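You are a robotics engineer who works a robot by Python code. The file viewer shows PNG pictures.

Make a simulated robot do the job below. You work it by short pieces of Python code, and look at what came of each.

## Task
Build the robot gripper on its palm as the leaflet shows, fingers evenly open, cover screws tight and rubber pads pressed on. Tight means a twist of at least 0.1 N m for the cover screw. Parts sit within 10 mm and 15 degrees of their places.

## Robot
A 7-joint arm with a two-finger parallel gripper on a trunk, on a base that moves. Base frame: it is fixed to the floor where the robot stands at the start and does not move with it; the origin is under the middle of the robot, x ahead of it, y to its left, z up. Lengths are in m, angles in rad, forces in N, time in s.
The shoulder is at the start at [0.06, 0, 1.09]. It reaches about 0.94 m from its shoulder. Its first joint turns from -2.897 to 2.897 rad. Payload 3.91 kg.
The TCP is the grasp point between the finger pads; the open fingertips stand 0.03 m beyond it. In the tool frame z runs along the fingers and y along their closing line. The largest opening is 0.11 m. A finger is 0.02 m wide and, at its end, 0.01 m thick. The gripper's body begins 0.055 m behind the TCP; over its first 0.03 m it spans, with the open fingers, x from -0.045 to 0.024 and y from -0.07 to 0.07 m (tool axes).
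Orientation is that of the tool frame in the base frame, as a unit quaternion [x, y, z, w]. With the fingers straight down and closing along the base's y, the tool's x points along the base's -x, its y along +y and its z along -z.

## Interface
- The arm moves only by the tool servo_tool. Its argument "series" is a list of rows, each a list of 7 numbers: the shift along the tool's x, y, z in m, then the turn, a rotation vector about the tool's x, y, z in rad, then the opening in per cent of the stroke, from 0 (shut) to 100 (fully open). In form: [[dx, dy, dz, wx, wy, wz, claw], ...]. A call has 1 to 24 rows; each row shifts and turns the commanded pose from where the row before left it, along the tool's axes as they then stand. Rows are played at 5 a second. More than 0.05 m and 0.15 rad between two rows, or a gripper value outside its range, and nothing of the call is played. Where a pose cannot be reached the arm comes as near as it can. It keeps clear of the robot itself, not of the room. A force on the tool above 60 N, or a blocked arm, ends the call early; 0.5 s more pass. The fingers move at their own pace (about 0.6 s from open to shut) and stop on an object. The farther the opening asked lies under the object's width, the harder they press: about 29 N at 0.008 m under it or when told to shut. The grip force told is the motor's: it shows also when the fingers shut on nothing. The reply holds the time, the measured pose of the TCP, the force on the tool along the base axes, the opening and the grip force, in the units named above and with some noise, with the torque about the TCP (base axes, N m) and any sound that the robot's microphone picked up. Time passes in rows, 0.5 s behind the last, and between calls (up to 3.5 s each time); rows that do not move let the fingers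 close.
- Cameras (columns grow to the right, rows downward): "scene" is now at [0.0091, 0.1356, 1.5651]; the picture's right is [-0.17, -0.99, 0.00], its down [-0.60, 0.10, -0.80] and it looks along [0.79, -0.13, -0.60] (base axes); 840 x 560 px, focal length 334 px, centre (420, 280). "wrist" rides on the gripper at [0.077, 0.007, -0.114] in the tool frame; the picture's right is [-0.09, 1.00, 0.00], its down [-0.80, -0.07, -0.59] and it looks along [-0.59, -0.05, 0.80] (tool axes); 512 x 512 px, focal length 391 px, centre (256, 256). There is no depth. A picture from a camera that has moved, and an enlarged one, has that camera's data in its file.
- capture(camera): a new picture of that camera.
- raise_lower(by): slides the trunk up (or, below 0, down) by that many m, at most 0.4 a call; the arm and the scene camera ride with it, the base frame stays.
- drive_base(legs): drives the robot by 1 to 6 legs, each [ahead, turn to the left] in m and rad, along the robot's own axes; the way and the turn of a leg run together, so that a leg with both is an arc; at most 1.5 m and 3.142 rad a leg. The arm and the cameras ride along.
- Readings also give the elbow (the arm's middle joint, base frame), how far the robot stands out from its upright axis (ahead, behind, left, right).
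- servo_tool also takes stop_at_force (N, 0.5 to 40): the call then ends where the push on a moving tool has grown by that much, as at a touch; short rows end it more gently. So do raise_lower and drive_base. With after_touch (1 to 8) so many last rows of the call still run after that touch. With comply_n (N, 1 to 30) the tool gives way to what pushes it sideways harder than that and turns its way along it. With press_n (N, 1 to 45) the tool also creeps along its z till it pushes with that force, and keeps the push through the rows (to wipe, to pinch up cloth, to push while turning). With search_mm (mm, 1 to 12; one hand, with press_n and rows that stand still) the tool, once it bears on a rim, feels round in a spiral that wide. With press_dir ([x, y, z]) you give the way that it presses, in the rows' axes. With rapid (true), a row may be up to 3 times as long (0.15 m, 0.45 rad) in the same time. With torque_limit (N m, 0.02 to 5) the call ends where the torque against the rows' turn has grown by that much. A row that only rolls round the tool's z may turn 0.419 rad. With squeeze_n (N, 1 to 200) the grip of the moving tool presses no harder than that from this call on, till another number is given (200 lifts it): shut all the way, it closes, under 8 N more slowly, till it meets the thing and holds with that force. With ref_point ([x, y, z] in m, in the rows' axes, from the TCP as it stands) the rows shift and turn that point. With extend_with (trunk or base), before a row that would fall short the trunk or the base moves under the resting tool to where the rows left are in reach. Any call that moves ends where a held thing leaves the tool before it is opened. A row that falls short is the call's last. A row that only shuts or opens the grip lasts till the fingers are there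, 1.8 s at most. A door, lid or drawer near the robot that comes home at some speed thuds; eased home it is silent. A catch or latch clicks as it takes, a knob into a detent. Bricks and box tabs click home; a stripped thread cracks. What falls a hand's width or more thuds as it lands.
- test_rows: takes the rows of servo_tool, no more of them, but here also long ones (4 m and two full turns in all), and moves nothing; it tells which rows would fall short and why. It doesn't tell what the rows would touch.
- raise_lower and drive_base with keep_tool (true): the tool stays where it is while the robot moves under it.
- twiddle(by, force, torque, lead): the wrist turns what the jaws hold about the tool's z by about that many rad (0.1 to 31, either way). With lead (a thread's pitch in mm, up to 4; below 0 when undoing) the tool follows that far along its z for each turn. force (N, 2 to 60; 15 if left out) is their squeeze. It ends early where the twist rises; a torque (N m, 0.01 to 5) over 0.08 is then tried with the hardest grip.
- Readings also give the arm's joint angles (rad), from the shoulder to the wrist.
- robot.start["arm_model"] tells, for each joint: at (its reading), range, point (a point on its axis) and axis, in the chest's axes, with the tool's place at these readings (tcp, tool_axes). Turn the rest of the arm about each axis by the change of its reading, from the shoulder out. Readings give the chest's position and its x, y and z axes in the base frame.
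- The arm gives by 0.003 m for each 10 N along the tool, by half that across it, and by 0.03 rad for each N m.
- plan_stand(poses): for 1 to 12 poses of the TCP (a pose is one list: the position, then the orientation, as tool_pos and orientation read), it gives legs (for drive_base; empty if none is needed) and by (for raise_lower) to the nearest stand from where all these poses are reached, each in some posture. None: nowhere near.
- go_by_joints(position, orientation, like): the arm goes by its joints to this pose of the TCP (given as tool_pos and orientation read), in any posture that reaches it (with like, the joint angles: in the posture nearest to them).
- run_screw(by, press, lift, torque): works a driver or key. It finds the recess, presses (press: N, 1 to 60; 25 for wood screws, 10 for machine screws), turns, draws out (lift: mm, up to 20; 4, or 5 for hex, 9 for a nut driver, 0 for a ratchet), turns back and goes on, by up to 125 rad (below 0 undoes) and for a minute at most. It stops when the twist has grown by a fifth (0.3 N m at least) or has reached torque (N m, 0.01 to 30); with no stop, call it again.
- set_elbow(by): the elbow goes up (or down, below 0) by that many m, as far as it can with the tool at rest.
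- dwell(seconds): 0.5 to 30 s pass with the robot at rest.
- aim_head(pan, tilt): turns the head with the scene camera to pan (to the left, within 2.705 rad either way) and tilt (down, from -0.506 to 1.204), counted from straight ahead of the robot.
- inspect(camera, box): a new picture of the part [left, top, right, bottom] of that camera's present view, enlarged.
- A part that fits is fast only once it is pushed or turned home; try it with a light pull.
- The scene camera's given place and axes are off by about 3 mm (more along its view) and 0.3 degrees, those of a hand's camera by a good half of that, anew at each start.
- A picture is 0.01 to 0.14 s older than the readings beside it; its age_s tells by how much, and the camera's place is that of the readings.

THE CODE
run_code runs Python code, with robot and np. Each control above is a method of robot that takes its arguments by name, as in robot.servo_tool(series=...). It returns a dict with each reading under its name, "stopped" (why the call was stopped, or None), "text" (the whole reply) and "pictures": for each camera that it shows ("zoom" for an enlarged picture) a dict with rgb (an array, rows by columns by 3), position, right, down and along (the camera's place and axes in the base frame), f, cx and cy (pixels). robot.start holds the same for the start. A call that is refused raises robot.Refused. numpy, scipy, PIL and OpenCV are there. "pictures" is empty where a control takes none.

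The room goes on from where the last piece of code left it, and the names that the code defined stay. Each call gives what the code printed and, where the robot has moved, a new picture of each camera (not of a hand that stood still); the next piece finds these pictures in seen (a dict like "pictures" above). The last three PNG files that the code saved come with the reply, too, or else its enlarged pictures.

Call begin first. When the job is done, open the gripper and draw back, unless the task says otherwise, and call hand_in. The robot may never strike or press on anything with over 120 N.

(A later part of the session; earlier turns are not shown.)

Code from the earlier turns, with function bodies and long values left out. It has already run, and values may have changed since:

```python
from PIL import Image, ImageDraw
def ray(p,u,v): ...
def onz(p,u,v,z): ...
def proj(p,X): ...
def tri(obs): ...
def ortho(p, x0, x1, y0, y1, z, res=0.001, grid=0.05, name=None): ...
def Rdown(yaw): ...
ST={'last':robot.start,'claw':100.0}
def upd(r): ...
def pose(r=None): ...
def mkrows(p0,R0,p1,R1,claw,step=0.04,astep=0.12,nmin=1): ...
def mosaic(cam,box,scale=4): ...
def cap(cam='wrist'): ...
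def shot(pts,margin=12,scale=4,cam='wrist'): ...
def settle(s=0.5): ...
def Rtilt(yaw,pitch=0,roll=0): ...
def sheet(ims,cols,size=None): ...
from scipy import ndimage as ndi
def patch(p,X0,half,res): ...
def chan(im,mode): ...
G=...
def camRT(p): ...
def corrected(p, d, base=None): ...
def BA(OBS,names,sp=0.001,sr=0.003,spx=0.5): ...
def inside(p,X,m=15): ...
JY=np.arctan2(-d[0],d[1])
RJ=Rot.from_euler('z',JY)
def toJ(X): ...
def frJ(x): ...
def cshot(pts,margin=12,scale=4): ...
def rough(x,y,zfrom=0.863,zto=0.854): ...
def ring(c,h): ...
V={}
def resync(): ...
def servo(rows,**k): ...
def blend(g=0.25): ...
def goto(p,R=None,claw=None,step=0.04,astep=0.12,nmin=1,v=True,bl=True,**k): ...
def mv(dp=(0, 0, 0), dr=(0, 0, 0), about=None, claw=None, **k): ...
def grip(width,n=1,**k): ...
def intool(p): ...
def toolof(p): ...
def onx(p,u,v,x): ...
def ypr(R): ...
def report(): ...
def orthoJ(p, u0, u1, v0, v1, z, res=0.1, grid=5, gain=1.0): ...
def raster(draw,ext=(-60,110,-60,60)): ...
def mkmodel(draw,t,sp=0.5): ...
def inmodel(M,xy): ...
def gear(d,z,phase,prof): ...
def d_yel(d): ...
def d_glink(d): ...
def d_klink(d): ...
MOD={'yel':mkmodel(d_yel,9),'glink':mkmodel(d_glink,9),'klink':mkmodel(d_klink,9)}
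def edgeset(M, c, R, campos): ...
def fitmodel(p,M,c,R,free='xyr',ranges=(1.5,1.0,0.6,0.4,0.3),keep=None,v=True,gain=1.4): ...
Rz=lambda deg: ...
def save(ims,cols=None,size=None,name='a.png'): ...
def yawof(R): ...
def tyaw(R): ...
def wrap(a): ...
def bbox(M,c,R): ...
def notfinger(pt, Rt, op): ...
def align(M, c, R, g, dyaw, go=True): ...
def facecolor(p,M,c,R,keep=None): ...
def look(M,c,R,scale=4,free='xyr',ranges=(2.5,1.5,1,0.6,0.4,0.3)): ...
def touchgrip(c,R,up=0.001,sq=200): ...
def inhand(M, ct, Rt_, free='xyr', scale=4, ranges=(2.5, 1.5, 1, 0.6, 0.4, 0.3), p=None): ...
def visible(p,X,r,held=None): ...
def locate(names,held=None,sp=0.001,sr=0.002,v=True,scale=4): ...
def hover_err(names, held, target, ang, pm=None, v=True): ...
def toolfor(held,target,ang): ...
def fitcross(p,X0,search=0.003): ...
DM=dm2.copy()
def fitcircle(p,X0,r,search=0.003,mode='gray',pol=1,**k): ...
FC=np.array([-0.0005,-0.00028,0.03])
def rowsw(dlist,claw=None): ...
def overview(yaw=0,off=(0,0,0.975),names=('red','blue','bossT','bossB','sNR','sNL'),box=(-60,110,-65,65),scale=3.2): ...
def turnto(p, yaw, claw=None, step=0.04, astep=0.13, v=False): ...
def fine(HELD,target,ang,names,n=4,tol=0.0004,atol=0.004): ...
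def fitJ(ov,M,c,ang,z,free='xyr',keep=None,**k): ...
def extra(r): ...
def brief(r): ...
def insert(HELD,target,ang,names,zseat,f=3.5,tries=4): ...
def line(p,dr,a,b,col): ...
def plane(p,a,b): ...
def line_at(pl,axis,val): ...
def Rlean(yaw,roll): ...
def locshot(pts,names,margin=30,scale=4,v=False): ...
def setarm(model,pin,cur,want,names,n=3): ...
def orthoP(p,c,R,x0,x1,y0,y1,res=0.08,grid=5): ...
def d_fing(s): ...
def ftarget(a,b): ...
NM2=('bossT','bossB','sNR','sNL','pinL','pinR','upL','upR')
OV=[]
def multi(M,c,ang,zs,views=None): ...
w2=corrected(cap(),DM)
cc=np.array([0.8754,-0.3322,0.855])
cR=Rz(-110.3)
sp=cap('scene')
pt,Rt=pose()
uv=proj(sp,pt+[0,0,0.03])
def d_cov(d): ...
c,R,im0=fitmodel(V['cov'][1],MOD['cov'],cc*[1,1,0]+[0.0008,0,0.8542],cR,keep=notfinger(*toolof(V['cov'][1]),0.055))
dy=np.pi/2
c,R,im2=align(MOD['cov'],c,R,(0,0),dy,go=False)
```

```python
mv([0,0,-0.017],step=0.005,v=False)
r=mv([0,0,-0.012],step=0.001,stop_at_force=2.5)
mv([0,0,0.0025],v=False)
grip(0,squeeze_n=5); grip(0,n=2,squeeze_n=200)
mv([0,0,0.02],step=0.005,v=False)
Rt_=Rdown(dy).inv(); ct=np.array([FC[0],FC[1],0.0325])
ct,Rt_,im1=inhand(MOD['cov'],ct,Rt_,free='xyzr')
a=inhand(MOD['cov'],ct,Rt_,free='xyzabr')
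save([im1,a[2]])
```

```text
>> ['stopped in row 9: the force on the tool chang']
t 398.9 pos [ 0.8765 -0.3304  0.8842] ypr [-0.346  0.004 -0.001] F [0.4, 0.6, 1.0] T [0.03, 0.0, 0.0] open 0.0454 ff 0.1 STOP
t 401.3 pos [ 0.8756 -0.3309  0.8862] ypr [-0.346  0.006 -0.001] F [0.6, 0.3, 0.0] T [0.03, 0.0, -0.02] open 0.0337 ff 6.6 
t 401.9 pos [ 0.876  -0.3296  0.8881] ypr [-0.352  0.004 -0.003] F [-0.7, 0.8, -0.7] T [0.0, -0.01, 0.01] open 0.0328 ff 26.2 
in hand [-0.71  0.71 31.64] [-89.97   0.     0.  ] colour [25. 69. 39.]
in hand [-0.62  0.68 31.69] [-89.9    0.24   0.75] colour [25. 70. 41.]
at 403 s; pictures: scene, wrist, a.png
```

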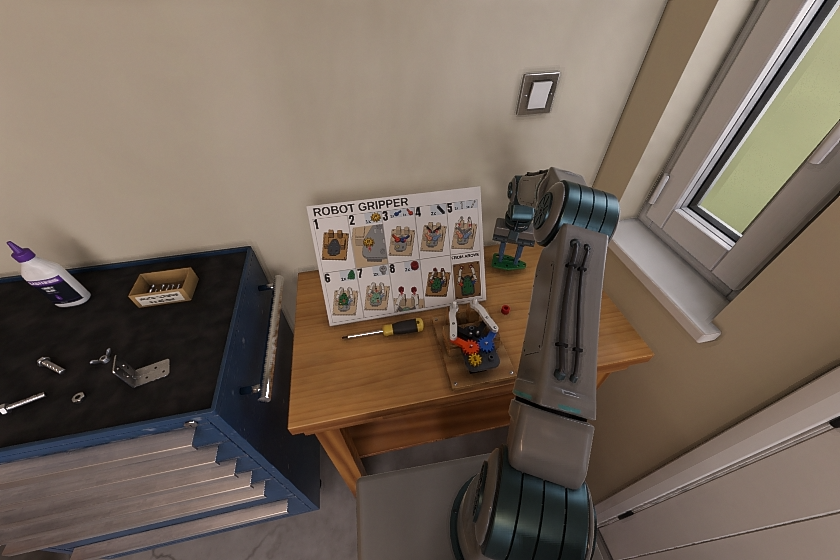

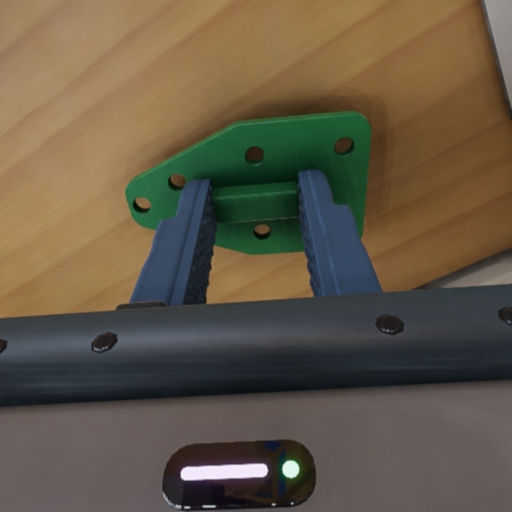

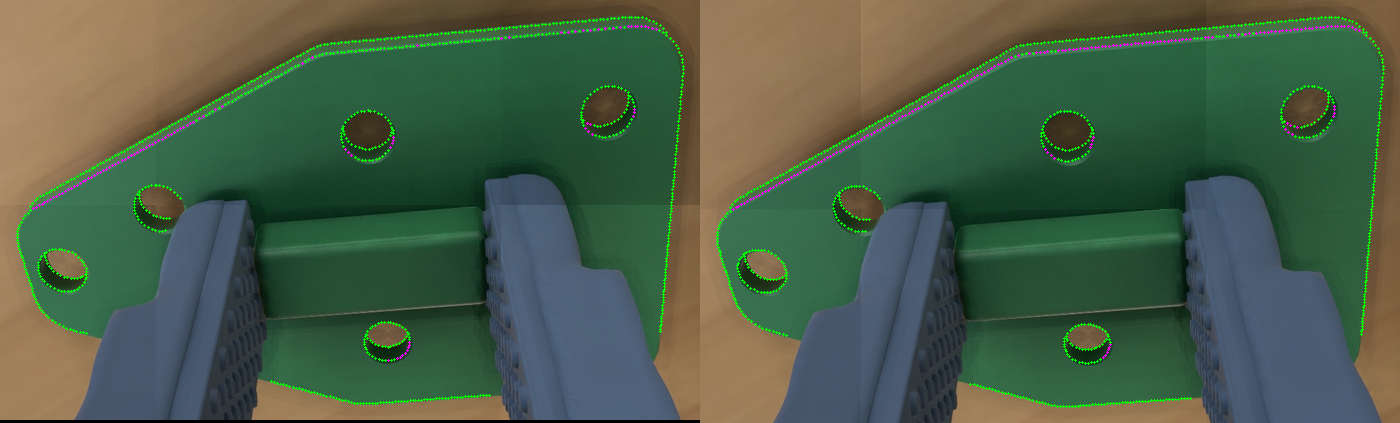

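```python
HELD=(MOD['cov'],ct,Rt_)
TG=frJ([0,0,0.9164])
pt,Rt=toolfor(HELD,TG+[0,0,0.010],0)
goto([0.80,-0.36,0.96],step=0.015,v=False)
turnto([0.66,-0.36,1.02],0.5)
turnto(pt*[1,1,0]+[0,0,1.02],tyaw(Rt),v=True); print(ST['last']['joint angles'],ST['last']['elbow'])
goto(pt,Rt,step=0.012); settle()
ct,Rt_,im1=inhand(MOD['cov'],ct,Rt_,free='xyzr'); HELD=(MOD['cov'],ct,Rt_)
REF={}
for n,c0,an in [('fR',frJ([0.03272,-0.05008,0]),14.87),('fL',frJ([0.03192,0.05024,0]),-15.51)]:
    for ov in OV: fitJ(ov,MOD[n],c0,an,0.9197,free='xyzr',keep=notfinger(*toolof(ov),0.11),ranges=(1,0.6,0.4,0.3))
d,da,ab,im,q=hover_err(['sNR','sNL','sFR','sFL'],HELD,TG,0)
m=cshot(bbox(MOD['fR'],frJ([0.03272,-0.05008,0.9197]),Rz(14.87)*RJ)[:60],margin=10,scale=4); m.update({k:q[k] for k in ('position','right','down','along')})
_,_,im2=fitJ(m,MOD['fR'],frJ([0.03272,-0.05008,0]),14.87,0.9197,free='xyr')
save([im1,im2,im],3)
```

```text
t 409.3 pos [ 0.5765 -0.1788  1.0202] ypr [ 1.701  0.003 -0.003] F [0.0, 0.3, -0.1] T [0.0, -0.01, 0.01] open 0.0328 ff 26.8 
[1.026, 0.168, 0.918, 2.313, -0.202, 0.735, -1.576] [0.3152, -0.2023, 1.4571]
t 410.7 pos [ 0.5754 -0.179   0.9605] ypr [1.698 0.    0.   ] F [-0.1, 0.4, 0.0] T [-0.02, 0.02, 0.01] open 0.0328 ff 27.1 
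in hand [ 0.16  1.32 30.03] [-90.09   0.     0.  ] colour [26. 74. 41.]
J [ 32.12 -49.71 921.04] ang 14.97
J [ 32.03 -50.29 921.96] ang 14.99
J [ 32.48 -49.45 920.78] ang 14.93
J [ 31.32  49.9  921.22] ang -15.60
J [ 31.56  49.51 920.96] ang -15.51
J [ 31.42  50.59 921.99] ang -15.61
locate [] corr [0. 0. 0. 0. 0. 0.] res mm []
part bottom J [  0.59  -0.38 925.52] yaw J -0.41 err J [-0.59  0.38] lean [-0.06 -0.08]
J [ 32.7  -49.81 919.7 ] ang 14.92
at 411 s; pictures: scene, wrist, a.png
```

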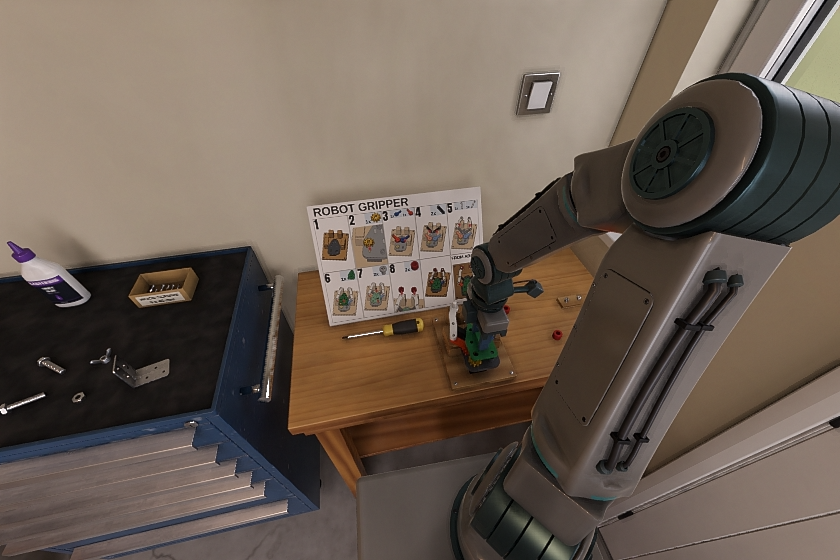

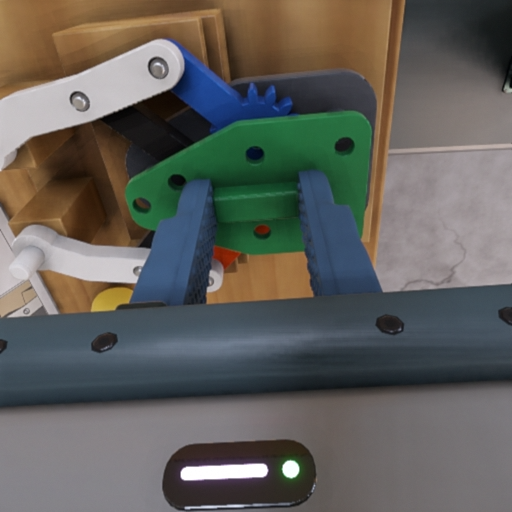

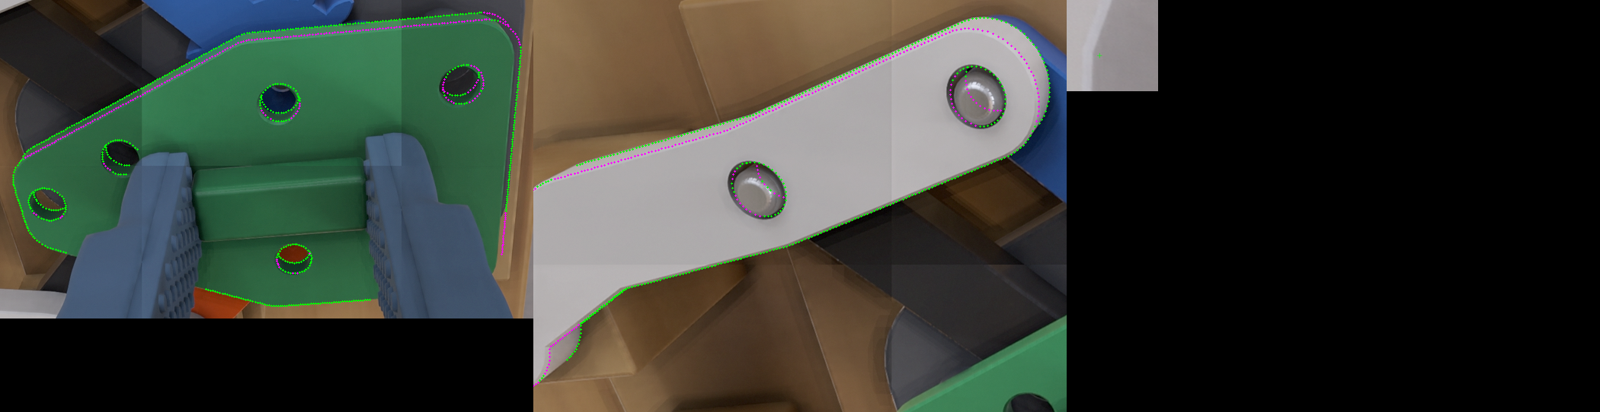

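```python
ct,Rt_,im1=inhand(MOD['cov'],np.array([-0.00071,0.00071,0.03164]),Rt_,free='xyzr',ranges=(0.5,0.4,0.3,0.3)); HELD=(MOD['cov'],ct,Rt_)
_locate=locate
FR0=(frJ([0.03272,-0.05008,0.9197]),Rz(14.87)*RJ)
def locate(names,held=None,v=True,**k):
    if names!='fR': return _locate(names,held,v=v,**k)
    M=MOD['fR']; m=cshot(FR0[0]+FR0[1].apply([[-0.008,0,0],[0.05,0,0],[0,0.008,0],[0.05,-0.011,0]]),margin=6,scale=4)
    c,R,im=fitmodel(m,M,*FR0,v=False,ranges=(2.5,1.5,1,0.6,0.4,0.3))
    dR=FR0[1]*R.inv(); q=dict(m); q['position']=FR0[0]+dR.apply(m['position']-c)
    for k_ in ('right','down','along'): q[k_]=dR.apply(m[k_])
    if v: print('corr',((FR0[0]-c)*1000).round(2),np.degrees(dR.as_rotvec()[2]).round(2))
    return q,im
d,im,q=fine(HELD,TG,0,'fR',n=2)
mv([0,0,-0.006],step=0.003,v=False)
d,im,q=fine(HELD,TG,0,'fR',n=4)
pt,Rt=pose(); m=cshot(pt+Rt.apply(bbox(MOD['cov'],ct,Rt_)),margin=8,scale=4)
save([m['rgb']])
```

```text
in hand [-0.39  0.68 31.19] [-90.   0.   0.] colour [26. 75. 41.]
corr [ 0.06 -0.27  0.  ] -0.05
part bottom J [  1.3   -0.08 924.36] yaw J -0.38 err J [-1.3   0.08] lean [-0.06 -0.08]
part bottom J [  0.13   0.25 925.79] yaw J 0.20 err J [-0.13 -0.25] lean [-0.13 -0.14]
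corr [-0.43  0.25  0.  ] -0.08
part bottom J [  0.44   0.4  918.23] yaw J 0.17 err J [-0.44 -0.4 ] lean [-0.14 -0.11]
part bottom J [ -1.    -0.69 919.45] yaw J 0.16 err J [1.   0.69] lean [-0.09 -0.08]
part bottom J [  0.15   0.26 918.79] yaw J -0.40 err J [-0.15 -0.26] lean [-0.11 -0.14]
part bottom J [ -0.16  -0.09 919.1 ] yaw J -0.19 err J [0.16 0.09] lean [-0.13 -0.13]
at 414 s; pictures: scene, wrist, a.png
```

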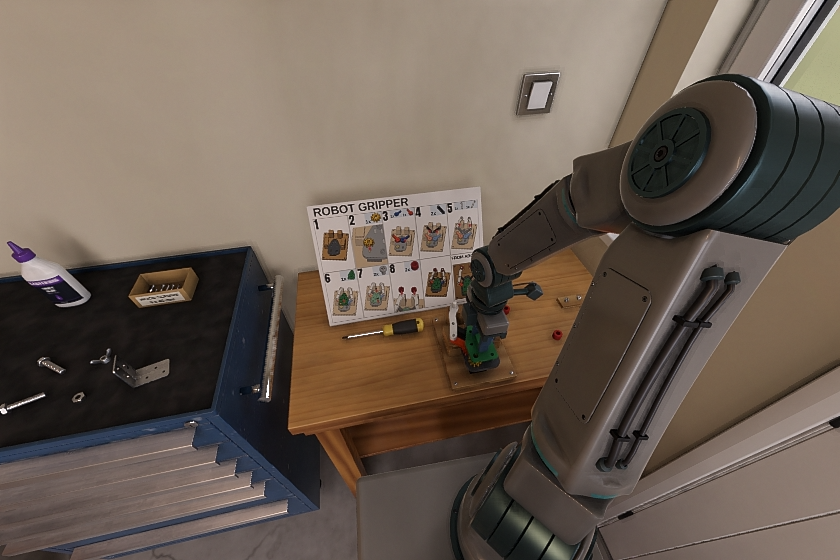

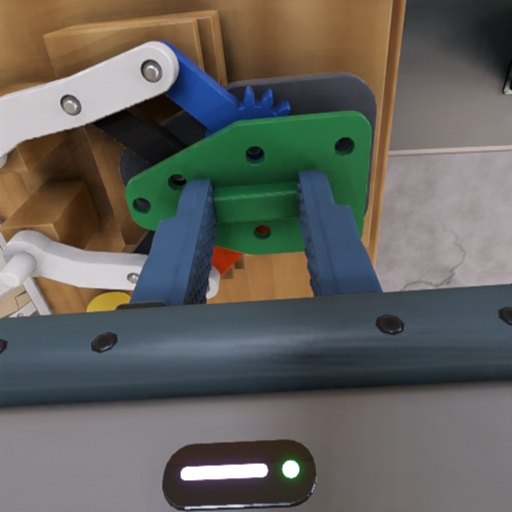

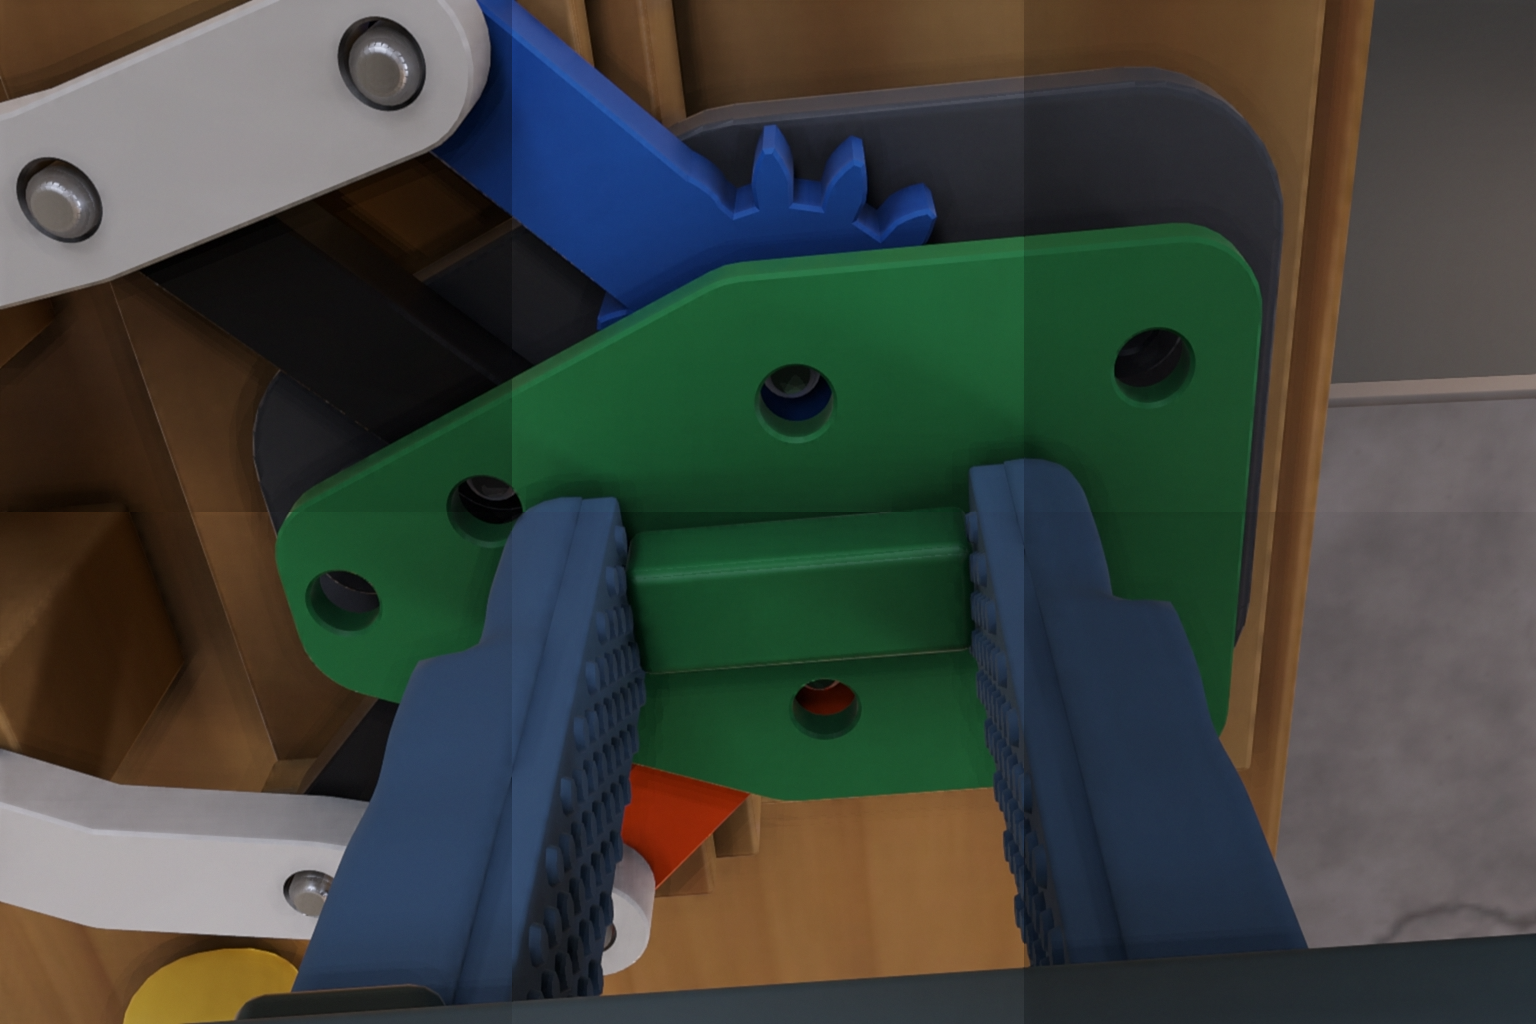

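```python
ok=insert(HELD,TG,0,'fR',0.9102)
pt,Rt=pose(); m=cshot(pt+Rt.apply(bbox(MOD['cov'],ct,Rt_)),margin=8,scale=3.2)
save([m['rgb']],size=900)
```

```text
>> ['stopped in row 10: the force on the tool chan']
t 416.3 pos [ 0.5759 -0.1811  0.9472] ypr [ 1.708  0.002 -0.004] F [0.6, -0.2, 0.8] T [-0.01, -0.05, 0.02] open 0.0328 ff 26.8 STOP
part bottom J [  0.58  -0.59 910.47] yaw J 0.13 err J [-0.58  0.59] lean [-0.05 -0.14]
seated
at 416 s; pictures: scene, wrist, a.png
```

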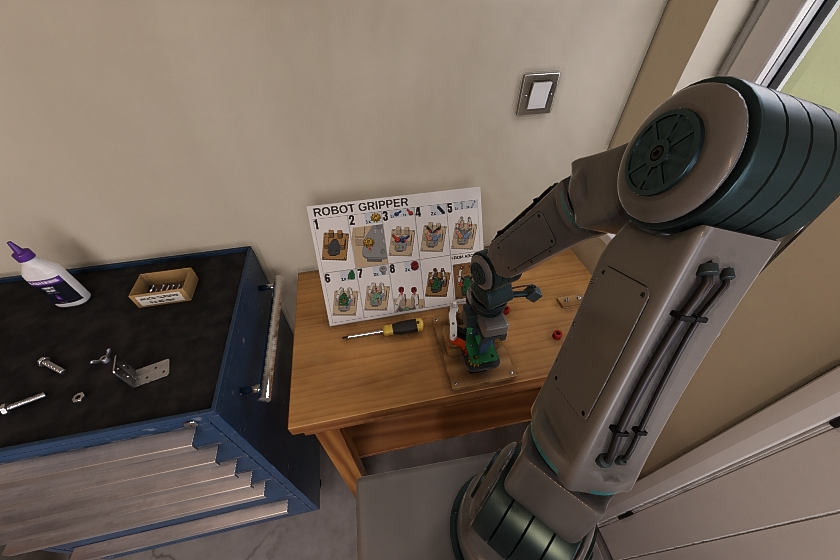

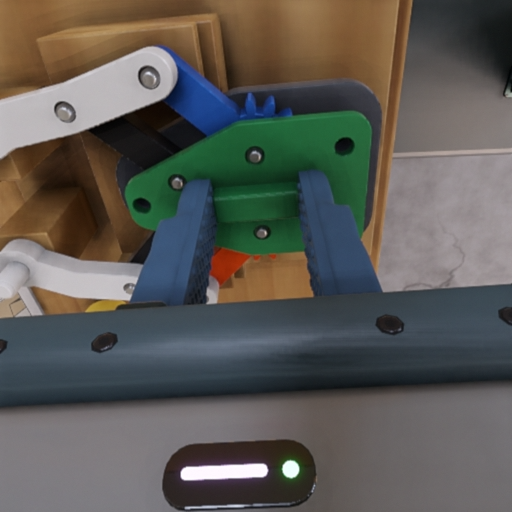

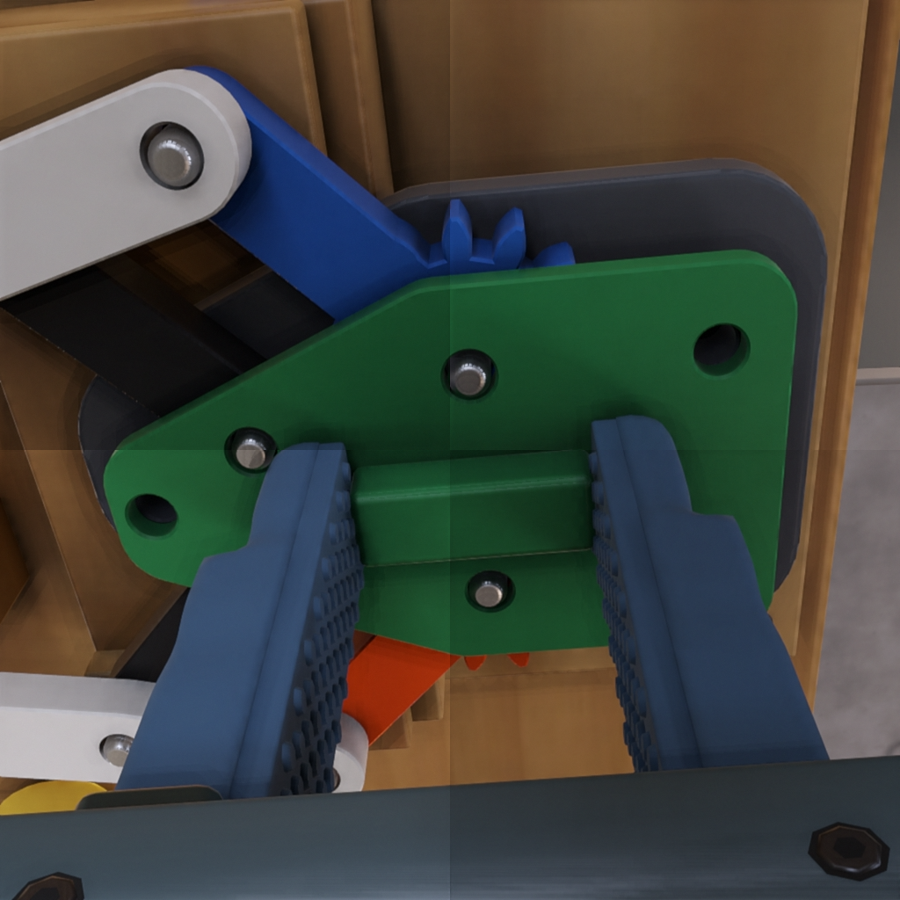

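```python
mv([0,0,0.0008],v=False)
grip(0.040,n=2)
mv([0,0,0.03],step=0.006,v=False); mv([0,0,0.02],v=False)
NM3=('sNR','sNL','pinL','pinR','upL','upR')
ST['yaw']=1.7
OV2=[]
for yaw,off in [(60,(0.0,0,0.99)),(0,(0.0,0,0.99))]:
    OV2.append(overview(yaw=yaw,off=off,box=(-50,60,-35,35),names=NM3,scale=4))
ST['yaw']=JY
multi(MOD['cov'],frJ([0,0,0]),0,[0.914,0.9147,0.9154],views=OV2)
o1=orthoJ(OV2[1],-50,62,-40,40,914.6,res=0.15,grid=10)
mv([0,0,0.02],v=False)
SC=[np.array([0.7285,-0.4540,0.869]),np.array([0.7335,-0.4905,0.869])]
V['scr']=[]
turnto([0.69,-0.45,0.99],JY,claw=60)
for yaw,pos,pit in [(JY,[0.70,-0.47,0.925],0),(JY,[0.69,-0.47,0.925],-0.45),(JY+0.9,[0.72,-0.475,0.925],0)]:
    goto(pos,Rtilt(yaw,pit),step=0.02); settle()
    V['scr'].append(cshot(SC,margin=30,scale=6))
ST['yaw']=JY+0.9
o1.save('b.png'); save([p['rgb'] for p in V['scr']],1)
```

```text
t 417.4 pos [ 0.5763 -0.1799  0.9485] ypr [ 1.708  0.003 -0.003] F [0.8, -0.5, -0.7] T [0.01, 0.0, 0.02] open 0.0398 ff 0.1 
locate ['sNL', 'pinL', 'pinR', 'upL', 'upR'] corr [-0.02 -0.48  0.41  0.56 -0.9  -1.56] res mm [-0.02  0.03 -0.   -0.12  0.11  0.15  0.   -0.1  -0.01 -0.05]
locate ['sNR', 'pinL', 'pinR', 'upL', 'upR'] corr [ 0.19 -0.35 -0.78  0.82 -0.07  0.16] res mm [ 0.02  0.   -0.   -0.03 -0.08  0.01  0.02 -0.03  0.02  0.02]
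[(0.914, array([0.23, 0.55, 0.04]), array([0.03, 0.16])), (0.9147, array([0.2 , 0.24, 0.08]), array([0.06, 0.08])), (0.9154, array([0.07, 0.11, 0.13]), array([0.01, 0.05]))]
t 427.8 pos [ 0.7    -0.4708  0.9255] ypr [0.134 0.002 0.002] F [-0.3, -0.9, -0.4] T [-0.02, 0.0, 0.01] open 0.0658 ff 0.1 
t 429.5 pos [ 0.6907 -0.4678  0.9249] ypr [ 0.128 -0.45  -0.003] F [0.1, -0.4, -0.5] T [-0.04, 0.0, -0.03] open 0.0658 ff 0.1 
t 432.2 pos [ 0.7194 -0.4744  0.9247] ypr [ 1.027  0.004 -0.003] F [0.2, 0.5, 0.3] T [-0.01, -0.04, -0.02] open 0.0658 ff 0.1
at 433 s; pictures: scene, wrist, b.png
```

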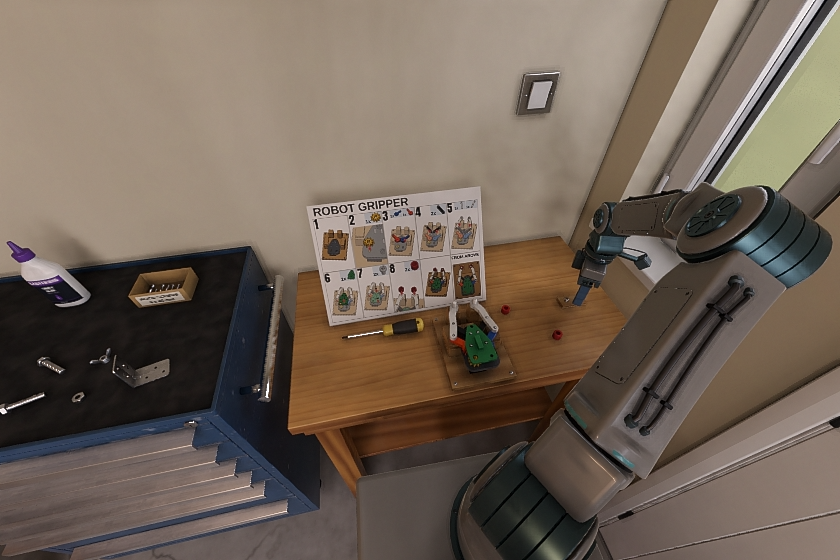

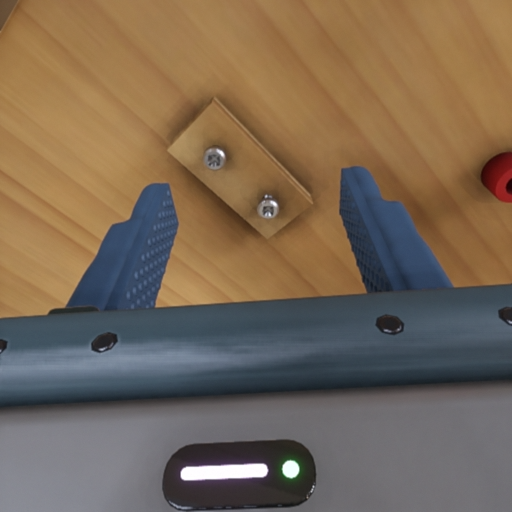

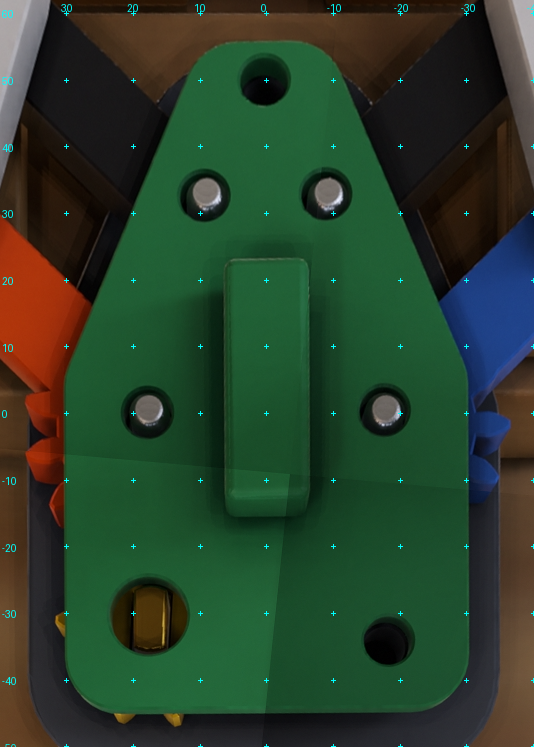

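```python
ims=[]
for p in V['scr']:
    for s in SC:
        u,v=proj(p,s); u=int(u);v=int(v); ims.append(Image.fromarray(p['rgb']).crop((u-130,v-150,u+130,v+110)).resize((390,390),Image.LANCZOS))
save([ims[i] for i in (0,2,4,1,3,5)],3)
for s in SC:
    obs=[]
    for p in V['scr']:
        o=fitcircle(p,s,0.0043,0.004,'gray',0,dr=0.1); obs.append((p,*o['uv'])); print(o['X'],o['r'],o['q'])
    print(tri(obs))
```

```text
[ 0.7278 -0.454   0.869 ] 0.004405944638537424 0.9861111111111112
[ 0.7281 -0.4523  0.869 ] 0.004393166542541006 0.9305555555555556
[ 0.7281 -0.4542  0.869 ] 0.004414852037519415 0.9166666666666666
(array([ 0.7284, -0.4533,  0.8683]), [np.float64(0.0006645548080080049), np.float64(0.001133373677094044), np.float64(0.00047904799756825556)])
[ 0.7326 -0.4903  0.869 ] 0.004392492854703574 0.9861111111111112
[ 0.733  -0.4885  0.869 ] 0.0043918966825163795 0.9166666666666666
[ 0.7309 -0.4904  0.869 ] 0.004158429295438621 0.5972222222222222
(array([ 0.7314, -0.4897,  0.8699]), [np.float64(0.0007134566839501334), np.float64(0.0013752647023862832), np.float64(0.001175071534179808)])
at 433 s; pictures: a.png
```

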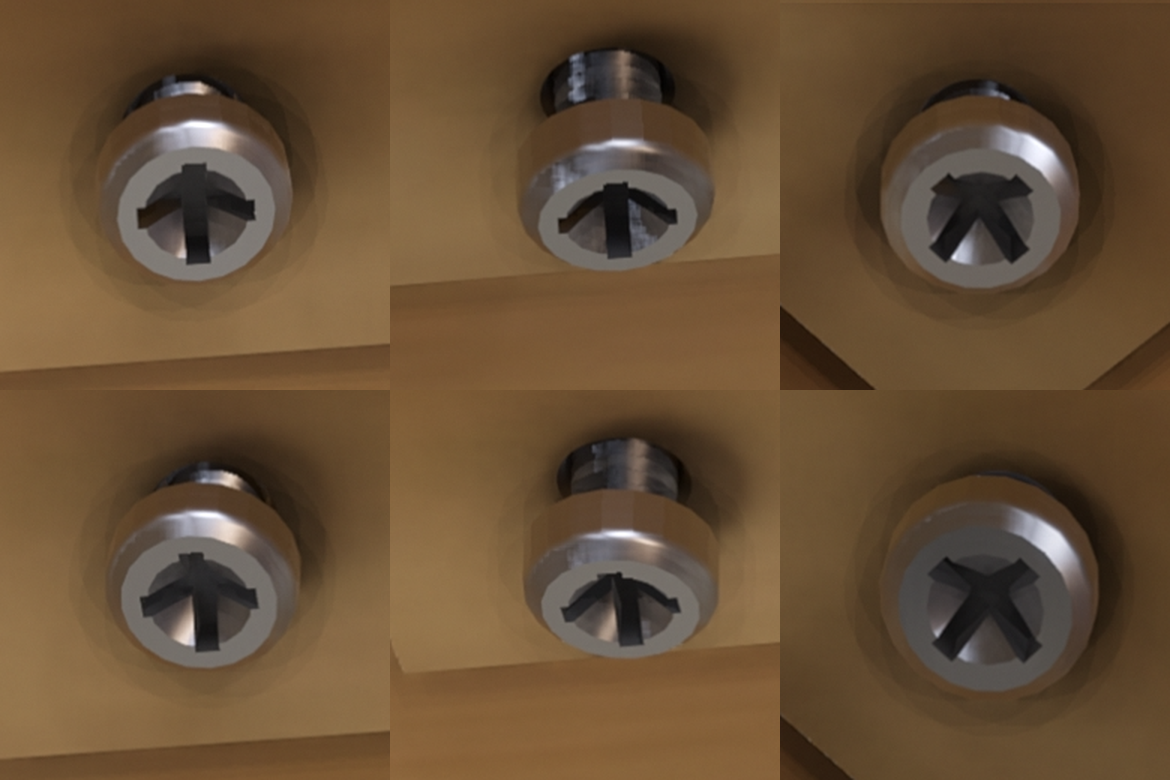

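```python
def circ3(c,r,ax=None): 
    th=np.linspace(0,2*np.pi,40); return np.array(c)+np.c_[r*np.cos(th),r*np.sin(th),0*th]
def overlay(p,c,rings,half=130,size=520):
    u,v=proj(p,c); u=int(u);v=int(v); s=size/(2*half)
    im=Image.fromarray(p['rgb']).crop((u-half,v-half-20,u+half,v+half-20)).resize((size,size),Image.LANCZOS); d=ImageDraw.Draw(im)
    for dz,r,col in rings:
        for a,b in (proj(p,circ3(np.array(c)+[0,0,dz/1000],r/1000))-[u-half,v-half-20])*s: d.ellipse([a-1,b-1,a+1,b+1],fill=col)
    return im
ims=[]
for p in V['scr']:
    o=fitcircle(p,SC[0],0.0044,0.004,'gray',0,dr=0.05)
    ims.append(overlay(p,o['X'],[(0,4.4,(0,255,0)),(-1.5,5.5,(255,255,0)),(-5,5.5,(255,0,0)),(-11,3.9,(0,255,255))]))
save(ims)
```

```text
at 433 s; pictures: a.png
```

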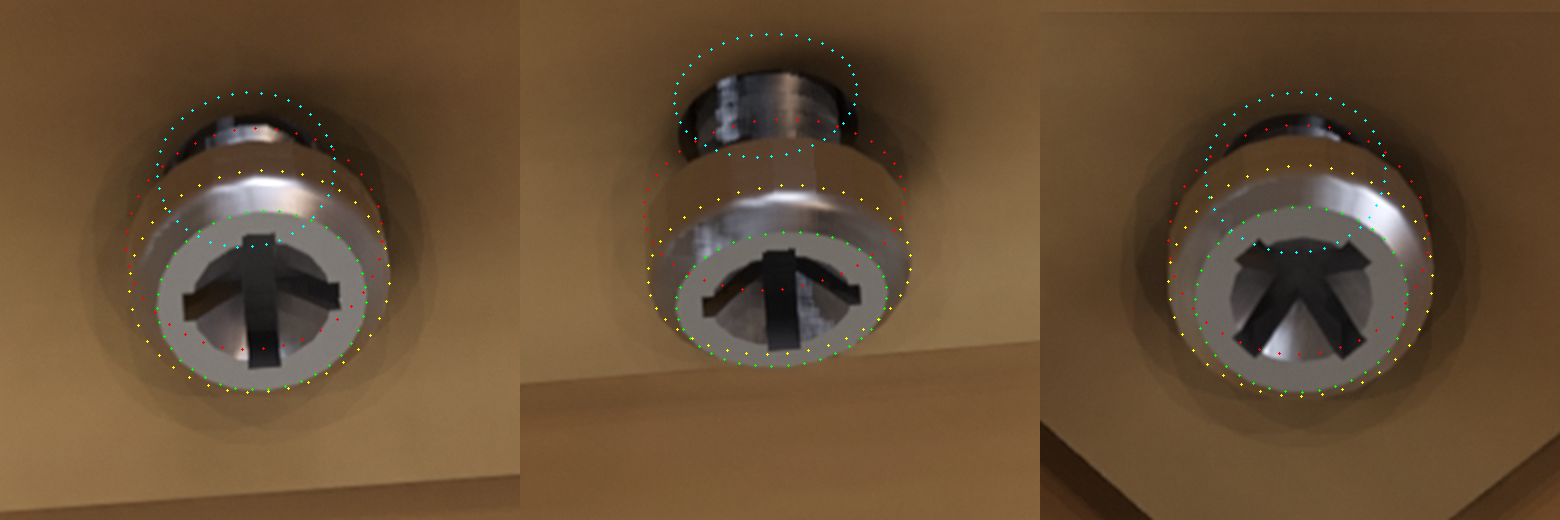

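```python
def screwalign(s,go=True):
    p=cshot([s],margin=25,scale=6); o=fitcircle(p,s,0.0044,0.003,'gray',0,dr=0.05)
    pt,Rt=toolof(p); tip=pt+Rt.apply(FC); d=(o['X']-tip)*[1,1,0]
    print('screw',o['X'],'r %.2f'%(o['r']*1000),'q %.2f'%o['q'],'off',(d*1000).round(2),'tipz %.1f'%(tip[2]*1000))
    if go and np.linalg.norm(d)>0.0004: mv(d,v=False)
    return o['X'],o['vis']
def screwinhand(zt,show=True):
    pt,Rt=pose(); p=intool(cshot([pt+Rt.apply([0,0,zt])],margin=30,scale=6))
    o=fitcircle(p,[FC[0],FC[1],zt],0.0044,0.0025,'gray',0,dr=0.05)
    print('in hand',(o['X']*1000).round(2),'r %.2f'%(o['r']*1000),'q %.2f'%o['q'])
    return o['X'],p
def pickscrew(s):
    turnto([s[0],s[1],0.925],JY,claw=22/1.1)
    goto([s[0],s[1],0.904],step=0.008,v=False); settle()
    s,v1=screwalign(s); s,v2=screwalign(s)
    mv([0,0,-0.008],step=0.003,v=False)
    r=mv([0,0,-0.010],step=0.001,stop_at_force=2.5); zb=pose()[0][2]-0.03
    s,v3=screwalign(s,go=False)
    mv([0,0,0.004],step=0.002,v=False)
    s,v4=screwalign(s); s,v5=screwalign(s,go=False)
    return s,zb,[v1,v2,v3,v4,v5]
s,zb,vs=pickscrew(np.array([0.7282,-0.4535,0.869])); print(zb)
save(vs)
```

```text
screw [ 0.7278 -0.4551  0.869 ] r 4.39 q 0.65 off [-1.44 -2.81 -0.  ] tipz 875.4
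screw [ 0.7273 -0.4557  0.869 ] r 4.40 q 0.67 off [-0.38  0.47 -0.  ] tipz 875.2
   >> ['stopped in row 8: the force on the tool chang']
t 439.9 pos [ 0.7268 -0.4562  0.891 ] ypr [ 0.13   0.004 -0.002] F [-0.8, -0.1, 0.4] T [0.04, -0.02, 0.03] open 0.022 ff 0.1 STOP
screw [ 0.7278 -0.4539  0.869 ] r 4.55 q 0.88 off [0.96 2.16 0.  ] tipz 860.6
screw [ 0.7274 -0.4542  0.869 ] r 4.55 q 0.90 off [0.83 0.96 0.  ] tipz 864.5
screw [ 0.7295 -0.4542  0.869 ] r 4.57 q 0.92 off [1.09 0.14 0.  ] tipz 864.8
0.861
at 441 s; pictures: scene, wrist, a.png
```

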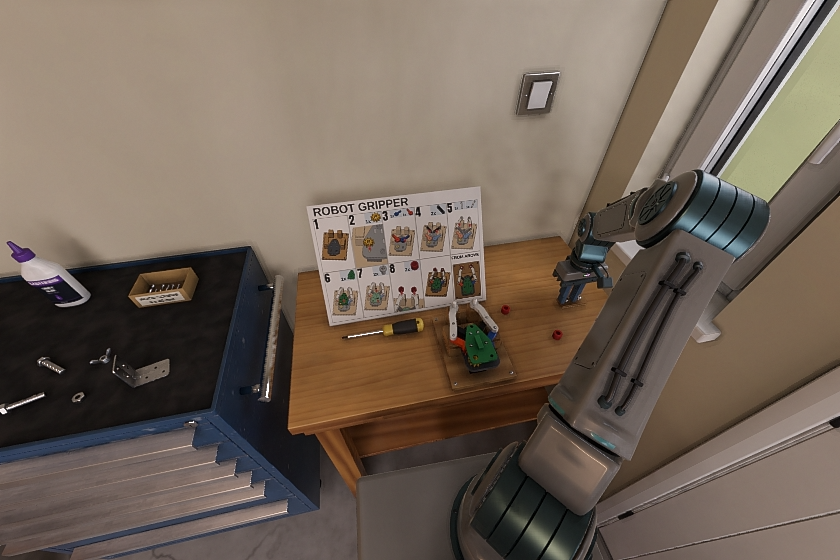

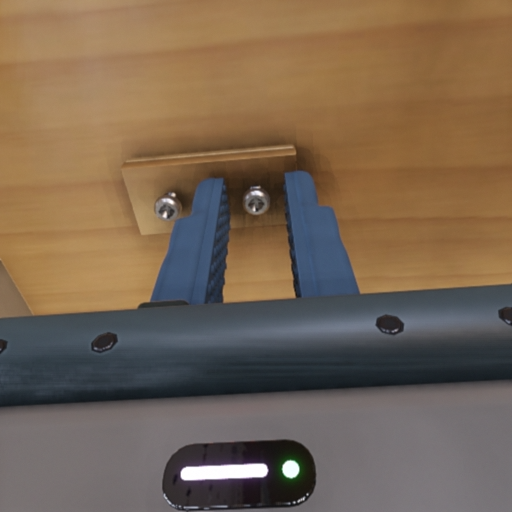

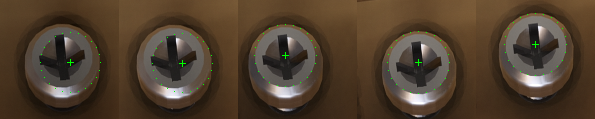

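```python
def fitrings(p,c,rings,up=(0,0,1),search=0.003,keep=None,step=0.0002,mode='abs'):
    # rings: (dz mm, r mm, part) part: 'all','near','far','side'; searches in the plane through c
    img=ndi.gaussian_filter(np.log(p['rgb'].astype(np.float32)+15),(1.2,1.2,0)); gy,gx=np.gradient(img,axis=(0,1))
    up=np.array(up,float); c=np.array(c,float); th=np.linspace(0,2*np.pi,64,endpoint=False); U=np.c_[np.cos(th),np.sin(th),0*th]
    cam=p['position']-c; ch=cam*[1,1,0]/np.linalg.norm(cam[:2]); P=[];T=[];Wt=[]
    for dz,r,part,w in rings:
        k={'all':np.ones(64,bool),'near':U@ch>0.05,'far':U@ch<0.15,'farside':(U@ch<0.15)&(U@ch>-0.7)}[part]
        P.append(U[k]*r/1000+up*dz/1000);T.append(np.c_[-U[k,1],U[k,0],U[k,2]]);Wt.append(np.full(k.sum(),w))
    P=np.vstack(P);T=np.vstack(T);Wt=np.concatenate(Wt)
    if keep is not None: k=keep(None,c+P); P,T,Wt=P[k],T[k],Wt[k]
    def score(cs):
        X=cs[:,None]+P[None]; uv=proj(p,X); tg=proj(p,X+T[None]*1e-4)-uv; tg/=np.linalg.norm(tg,axis=-1,keepdims=True)
        co=[uv[...,1]-0.5,uv[...,0]-0.5]; g=0
        for k in range(3): g=g+(ndi.map_coordinates(gx[...,k],co,order=1,mode='nearest')*tg[...,1]-ndi.map_coordinates(gy[...,k],co,order=1,mode='nearest')*tg[...,0])**2
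        return (np.minimum(np.sqrt(g),0.07)*Wt).sum(1)/Wt.sum()
    for s_,st in [(search,step),(step*1.5,step/5)]:
        a=np.arange(-s_,s_+1e-9,st); cs=c+np.array([[x,y,0] for x in a for y in a]); sc=score(cs); c=cs[sc.argmax()]
    uv=proj(p,c+P); l,t=(uv.min(0)-25).astype(int); r_,b=(uv.max(0)+25).astype(int); s=400/max(r_-l,b-t)
    im=Image.fromarray(p['rgb']).crop((l,t,r_,b)).resize((int((r_-l)*s),int((b-t)*s)),Image.LANCZOS); d=ImageDraw.Draw(im)
    for a_,b_ in (uv-[l,t])*s: d.ellipse([a_-1,b_-1,a_+1,b_+1],fill=(0,255,0))
    return c,sc.max(),im
HEAD=[(0,4.42,'all',1.0),(-1.0,5.45,'farside',1.0),(-4.0,5.45,'near',1.0)]
def screwalign(s,go=True):
    p=cshot([s],margin=28,scale=6); X,sc,im=fitrings(p,s,HEAD,search=0.004)
    pt,Rt=toolof(p); tip=pt+Rt.apply(FC); d=(X-tip)*[1,1,0]
    print('screw',X,'score %.3f'%sc,'off',(d*1000).round(2),'tipz %.1f'%(tip[2]*1000))
    if go and np.linalg.norm(d)>0.0004: mv(d,v=False)
    return X,im
s=np.array([0.7285,-0.4542,0.8698])
s,v1=screwalign(s,go=False)
ims=[v1]
for p in V['scr']:
    X,sc,im=fitrings(p,s,HEAD,search=0.004); print(X,sc); ims.append(im)
save(ims)
```

```text
screw [ 0.7289 -0.4543  0.8698] score 0.069 off [0.47 0.12 0.  ] tipz 864.8
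[ 0.7273 -0.4542  0.8698] 0.06297035575758796
[ 0.7271 -0.4524  0.8698] 0.0654751946937554
[ 0.7278 -0.4545  0.8698] 0.06838120767889916
at 441 s; pictures: a.png
```

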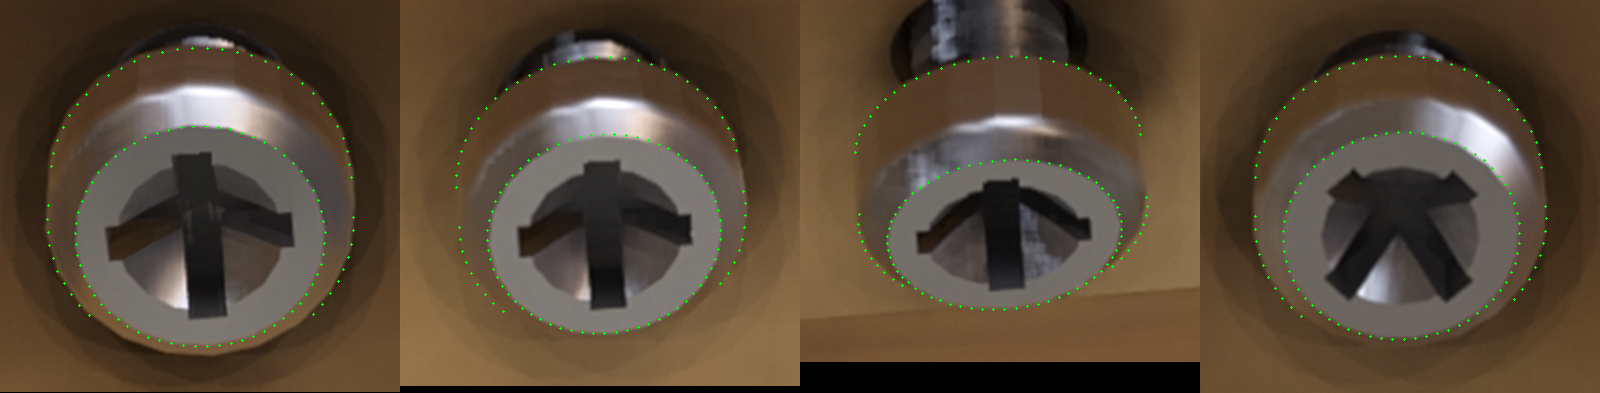

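```python
grip(0,squeeze_n=4); grip(0,n=2,squeeze_n=200)
r=mv([0,0,0.02],step=0.002,stop_at_force=6)
def screwinhand(zt=0.025):
    pt,Rt=pose(); p=intool(cshot([pt+Rt.apply([0,0,zt+0.005])],margin=32,scale=6))
    X,sc,im=fitrings(p,[FC[0],FC[1],zt],HEAD,up=(0,0,-1),search=0.0025)
    print('in hand',(X*1000).round(2),'score %.3f'%sc)
    return X,p,im
hx,hp,im=screwinhand()
def overlayT(p,c,rings,half=200,size=700,up=-1):
    u,v=proj(p,np.array(c)+[0,0,0.006]); u=int(u);v=int(v); s=size/(2*half)
    im=Image.fromarray(p['rgb']).crop((u-half,v-half,u+half,v+half)).resize((size,size),Image.LANCZOS); d=ImageDraw.Draw(im)
    for dz,r,col in rings:
        for a,b in (proj(p,circ3(np.array(c)+[0,0,up*dz/1000],r/1000))-[u-half,v-half])*s: d.ellipse([a-1,b-1,a+1,b+1],fill=col)
    return im
pt,Rt=pose(); sp=cap('scene'); uv=proj(sp,pt+[0,0,-0.03]); hs2=robot.inspect(camera='scene',box=[uv[0]-24,uv[1]-16,uv[0]+24,uv[1]+16])['pictures']['zoom']
save([overlayT(hp,hx,[(0,4.4,(0,255,0)),(-4,5.45,(255,0,0)),(-14,3,(0,255,255)),(-18,3,(255,255,0))]),hs2['rgb']])
```

```text
t 442.6 pos [ 0.7259 -0.4551  0.8945] ypr [ 0.13   0.006 -0.002] F [-0.6, 0.5, 0.2] T [0.01, 0.0, 0.0] open 0.0099 ff 14.1 
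t 443.1 pos [ 0.7259 -0.4551  0.8945] ypr [0.13  0.006 0.   ] F [-0.4, 0.4, -0.5] T [-0.01, -0.01, 0.03] open 0.0099 ff 28.0 
t 445.4 pos [ 0.728  -0.4538  0.915 ] ypr [ 0.13   0.006 -0.002] F [0.4, -0.3, -0.6] T [0.0, 0.01, 0.0] open 0.0099 ff 28.1 
in hand [-0.86 -0.24 25.  ] score 0.063
at 445 s; pictures: scene, wrist, a.png
```

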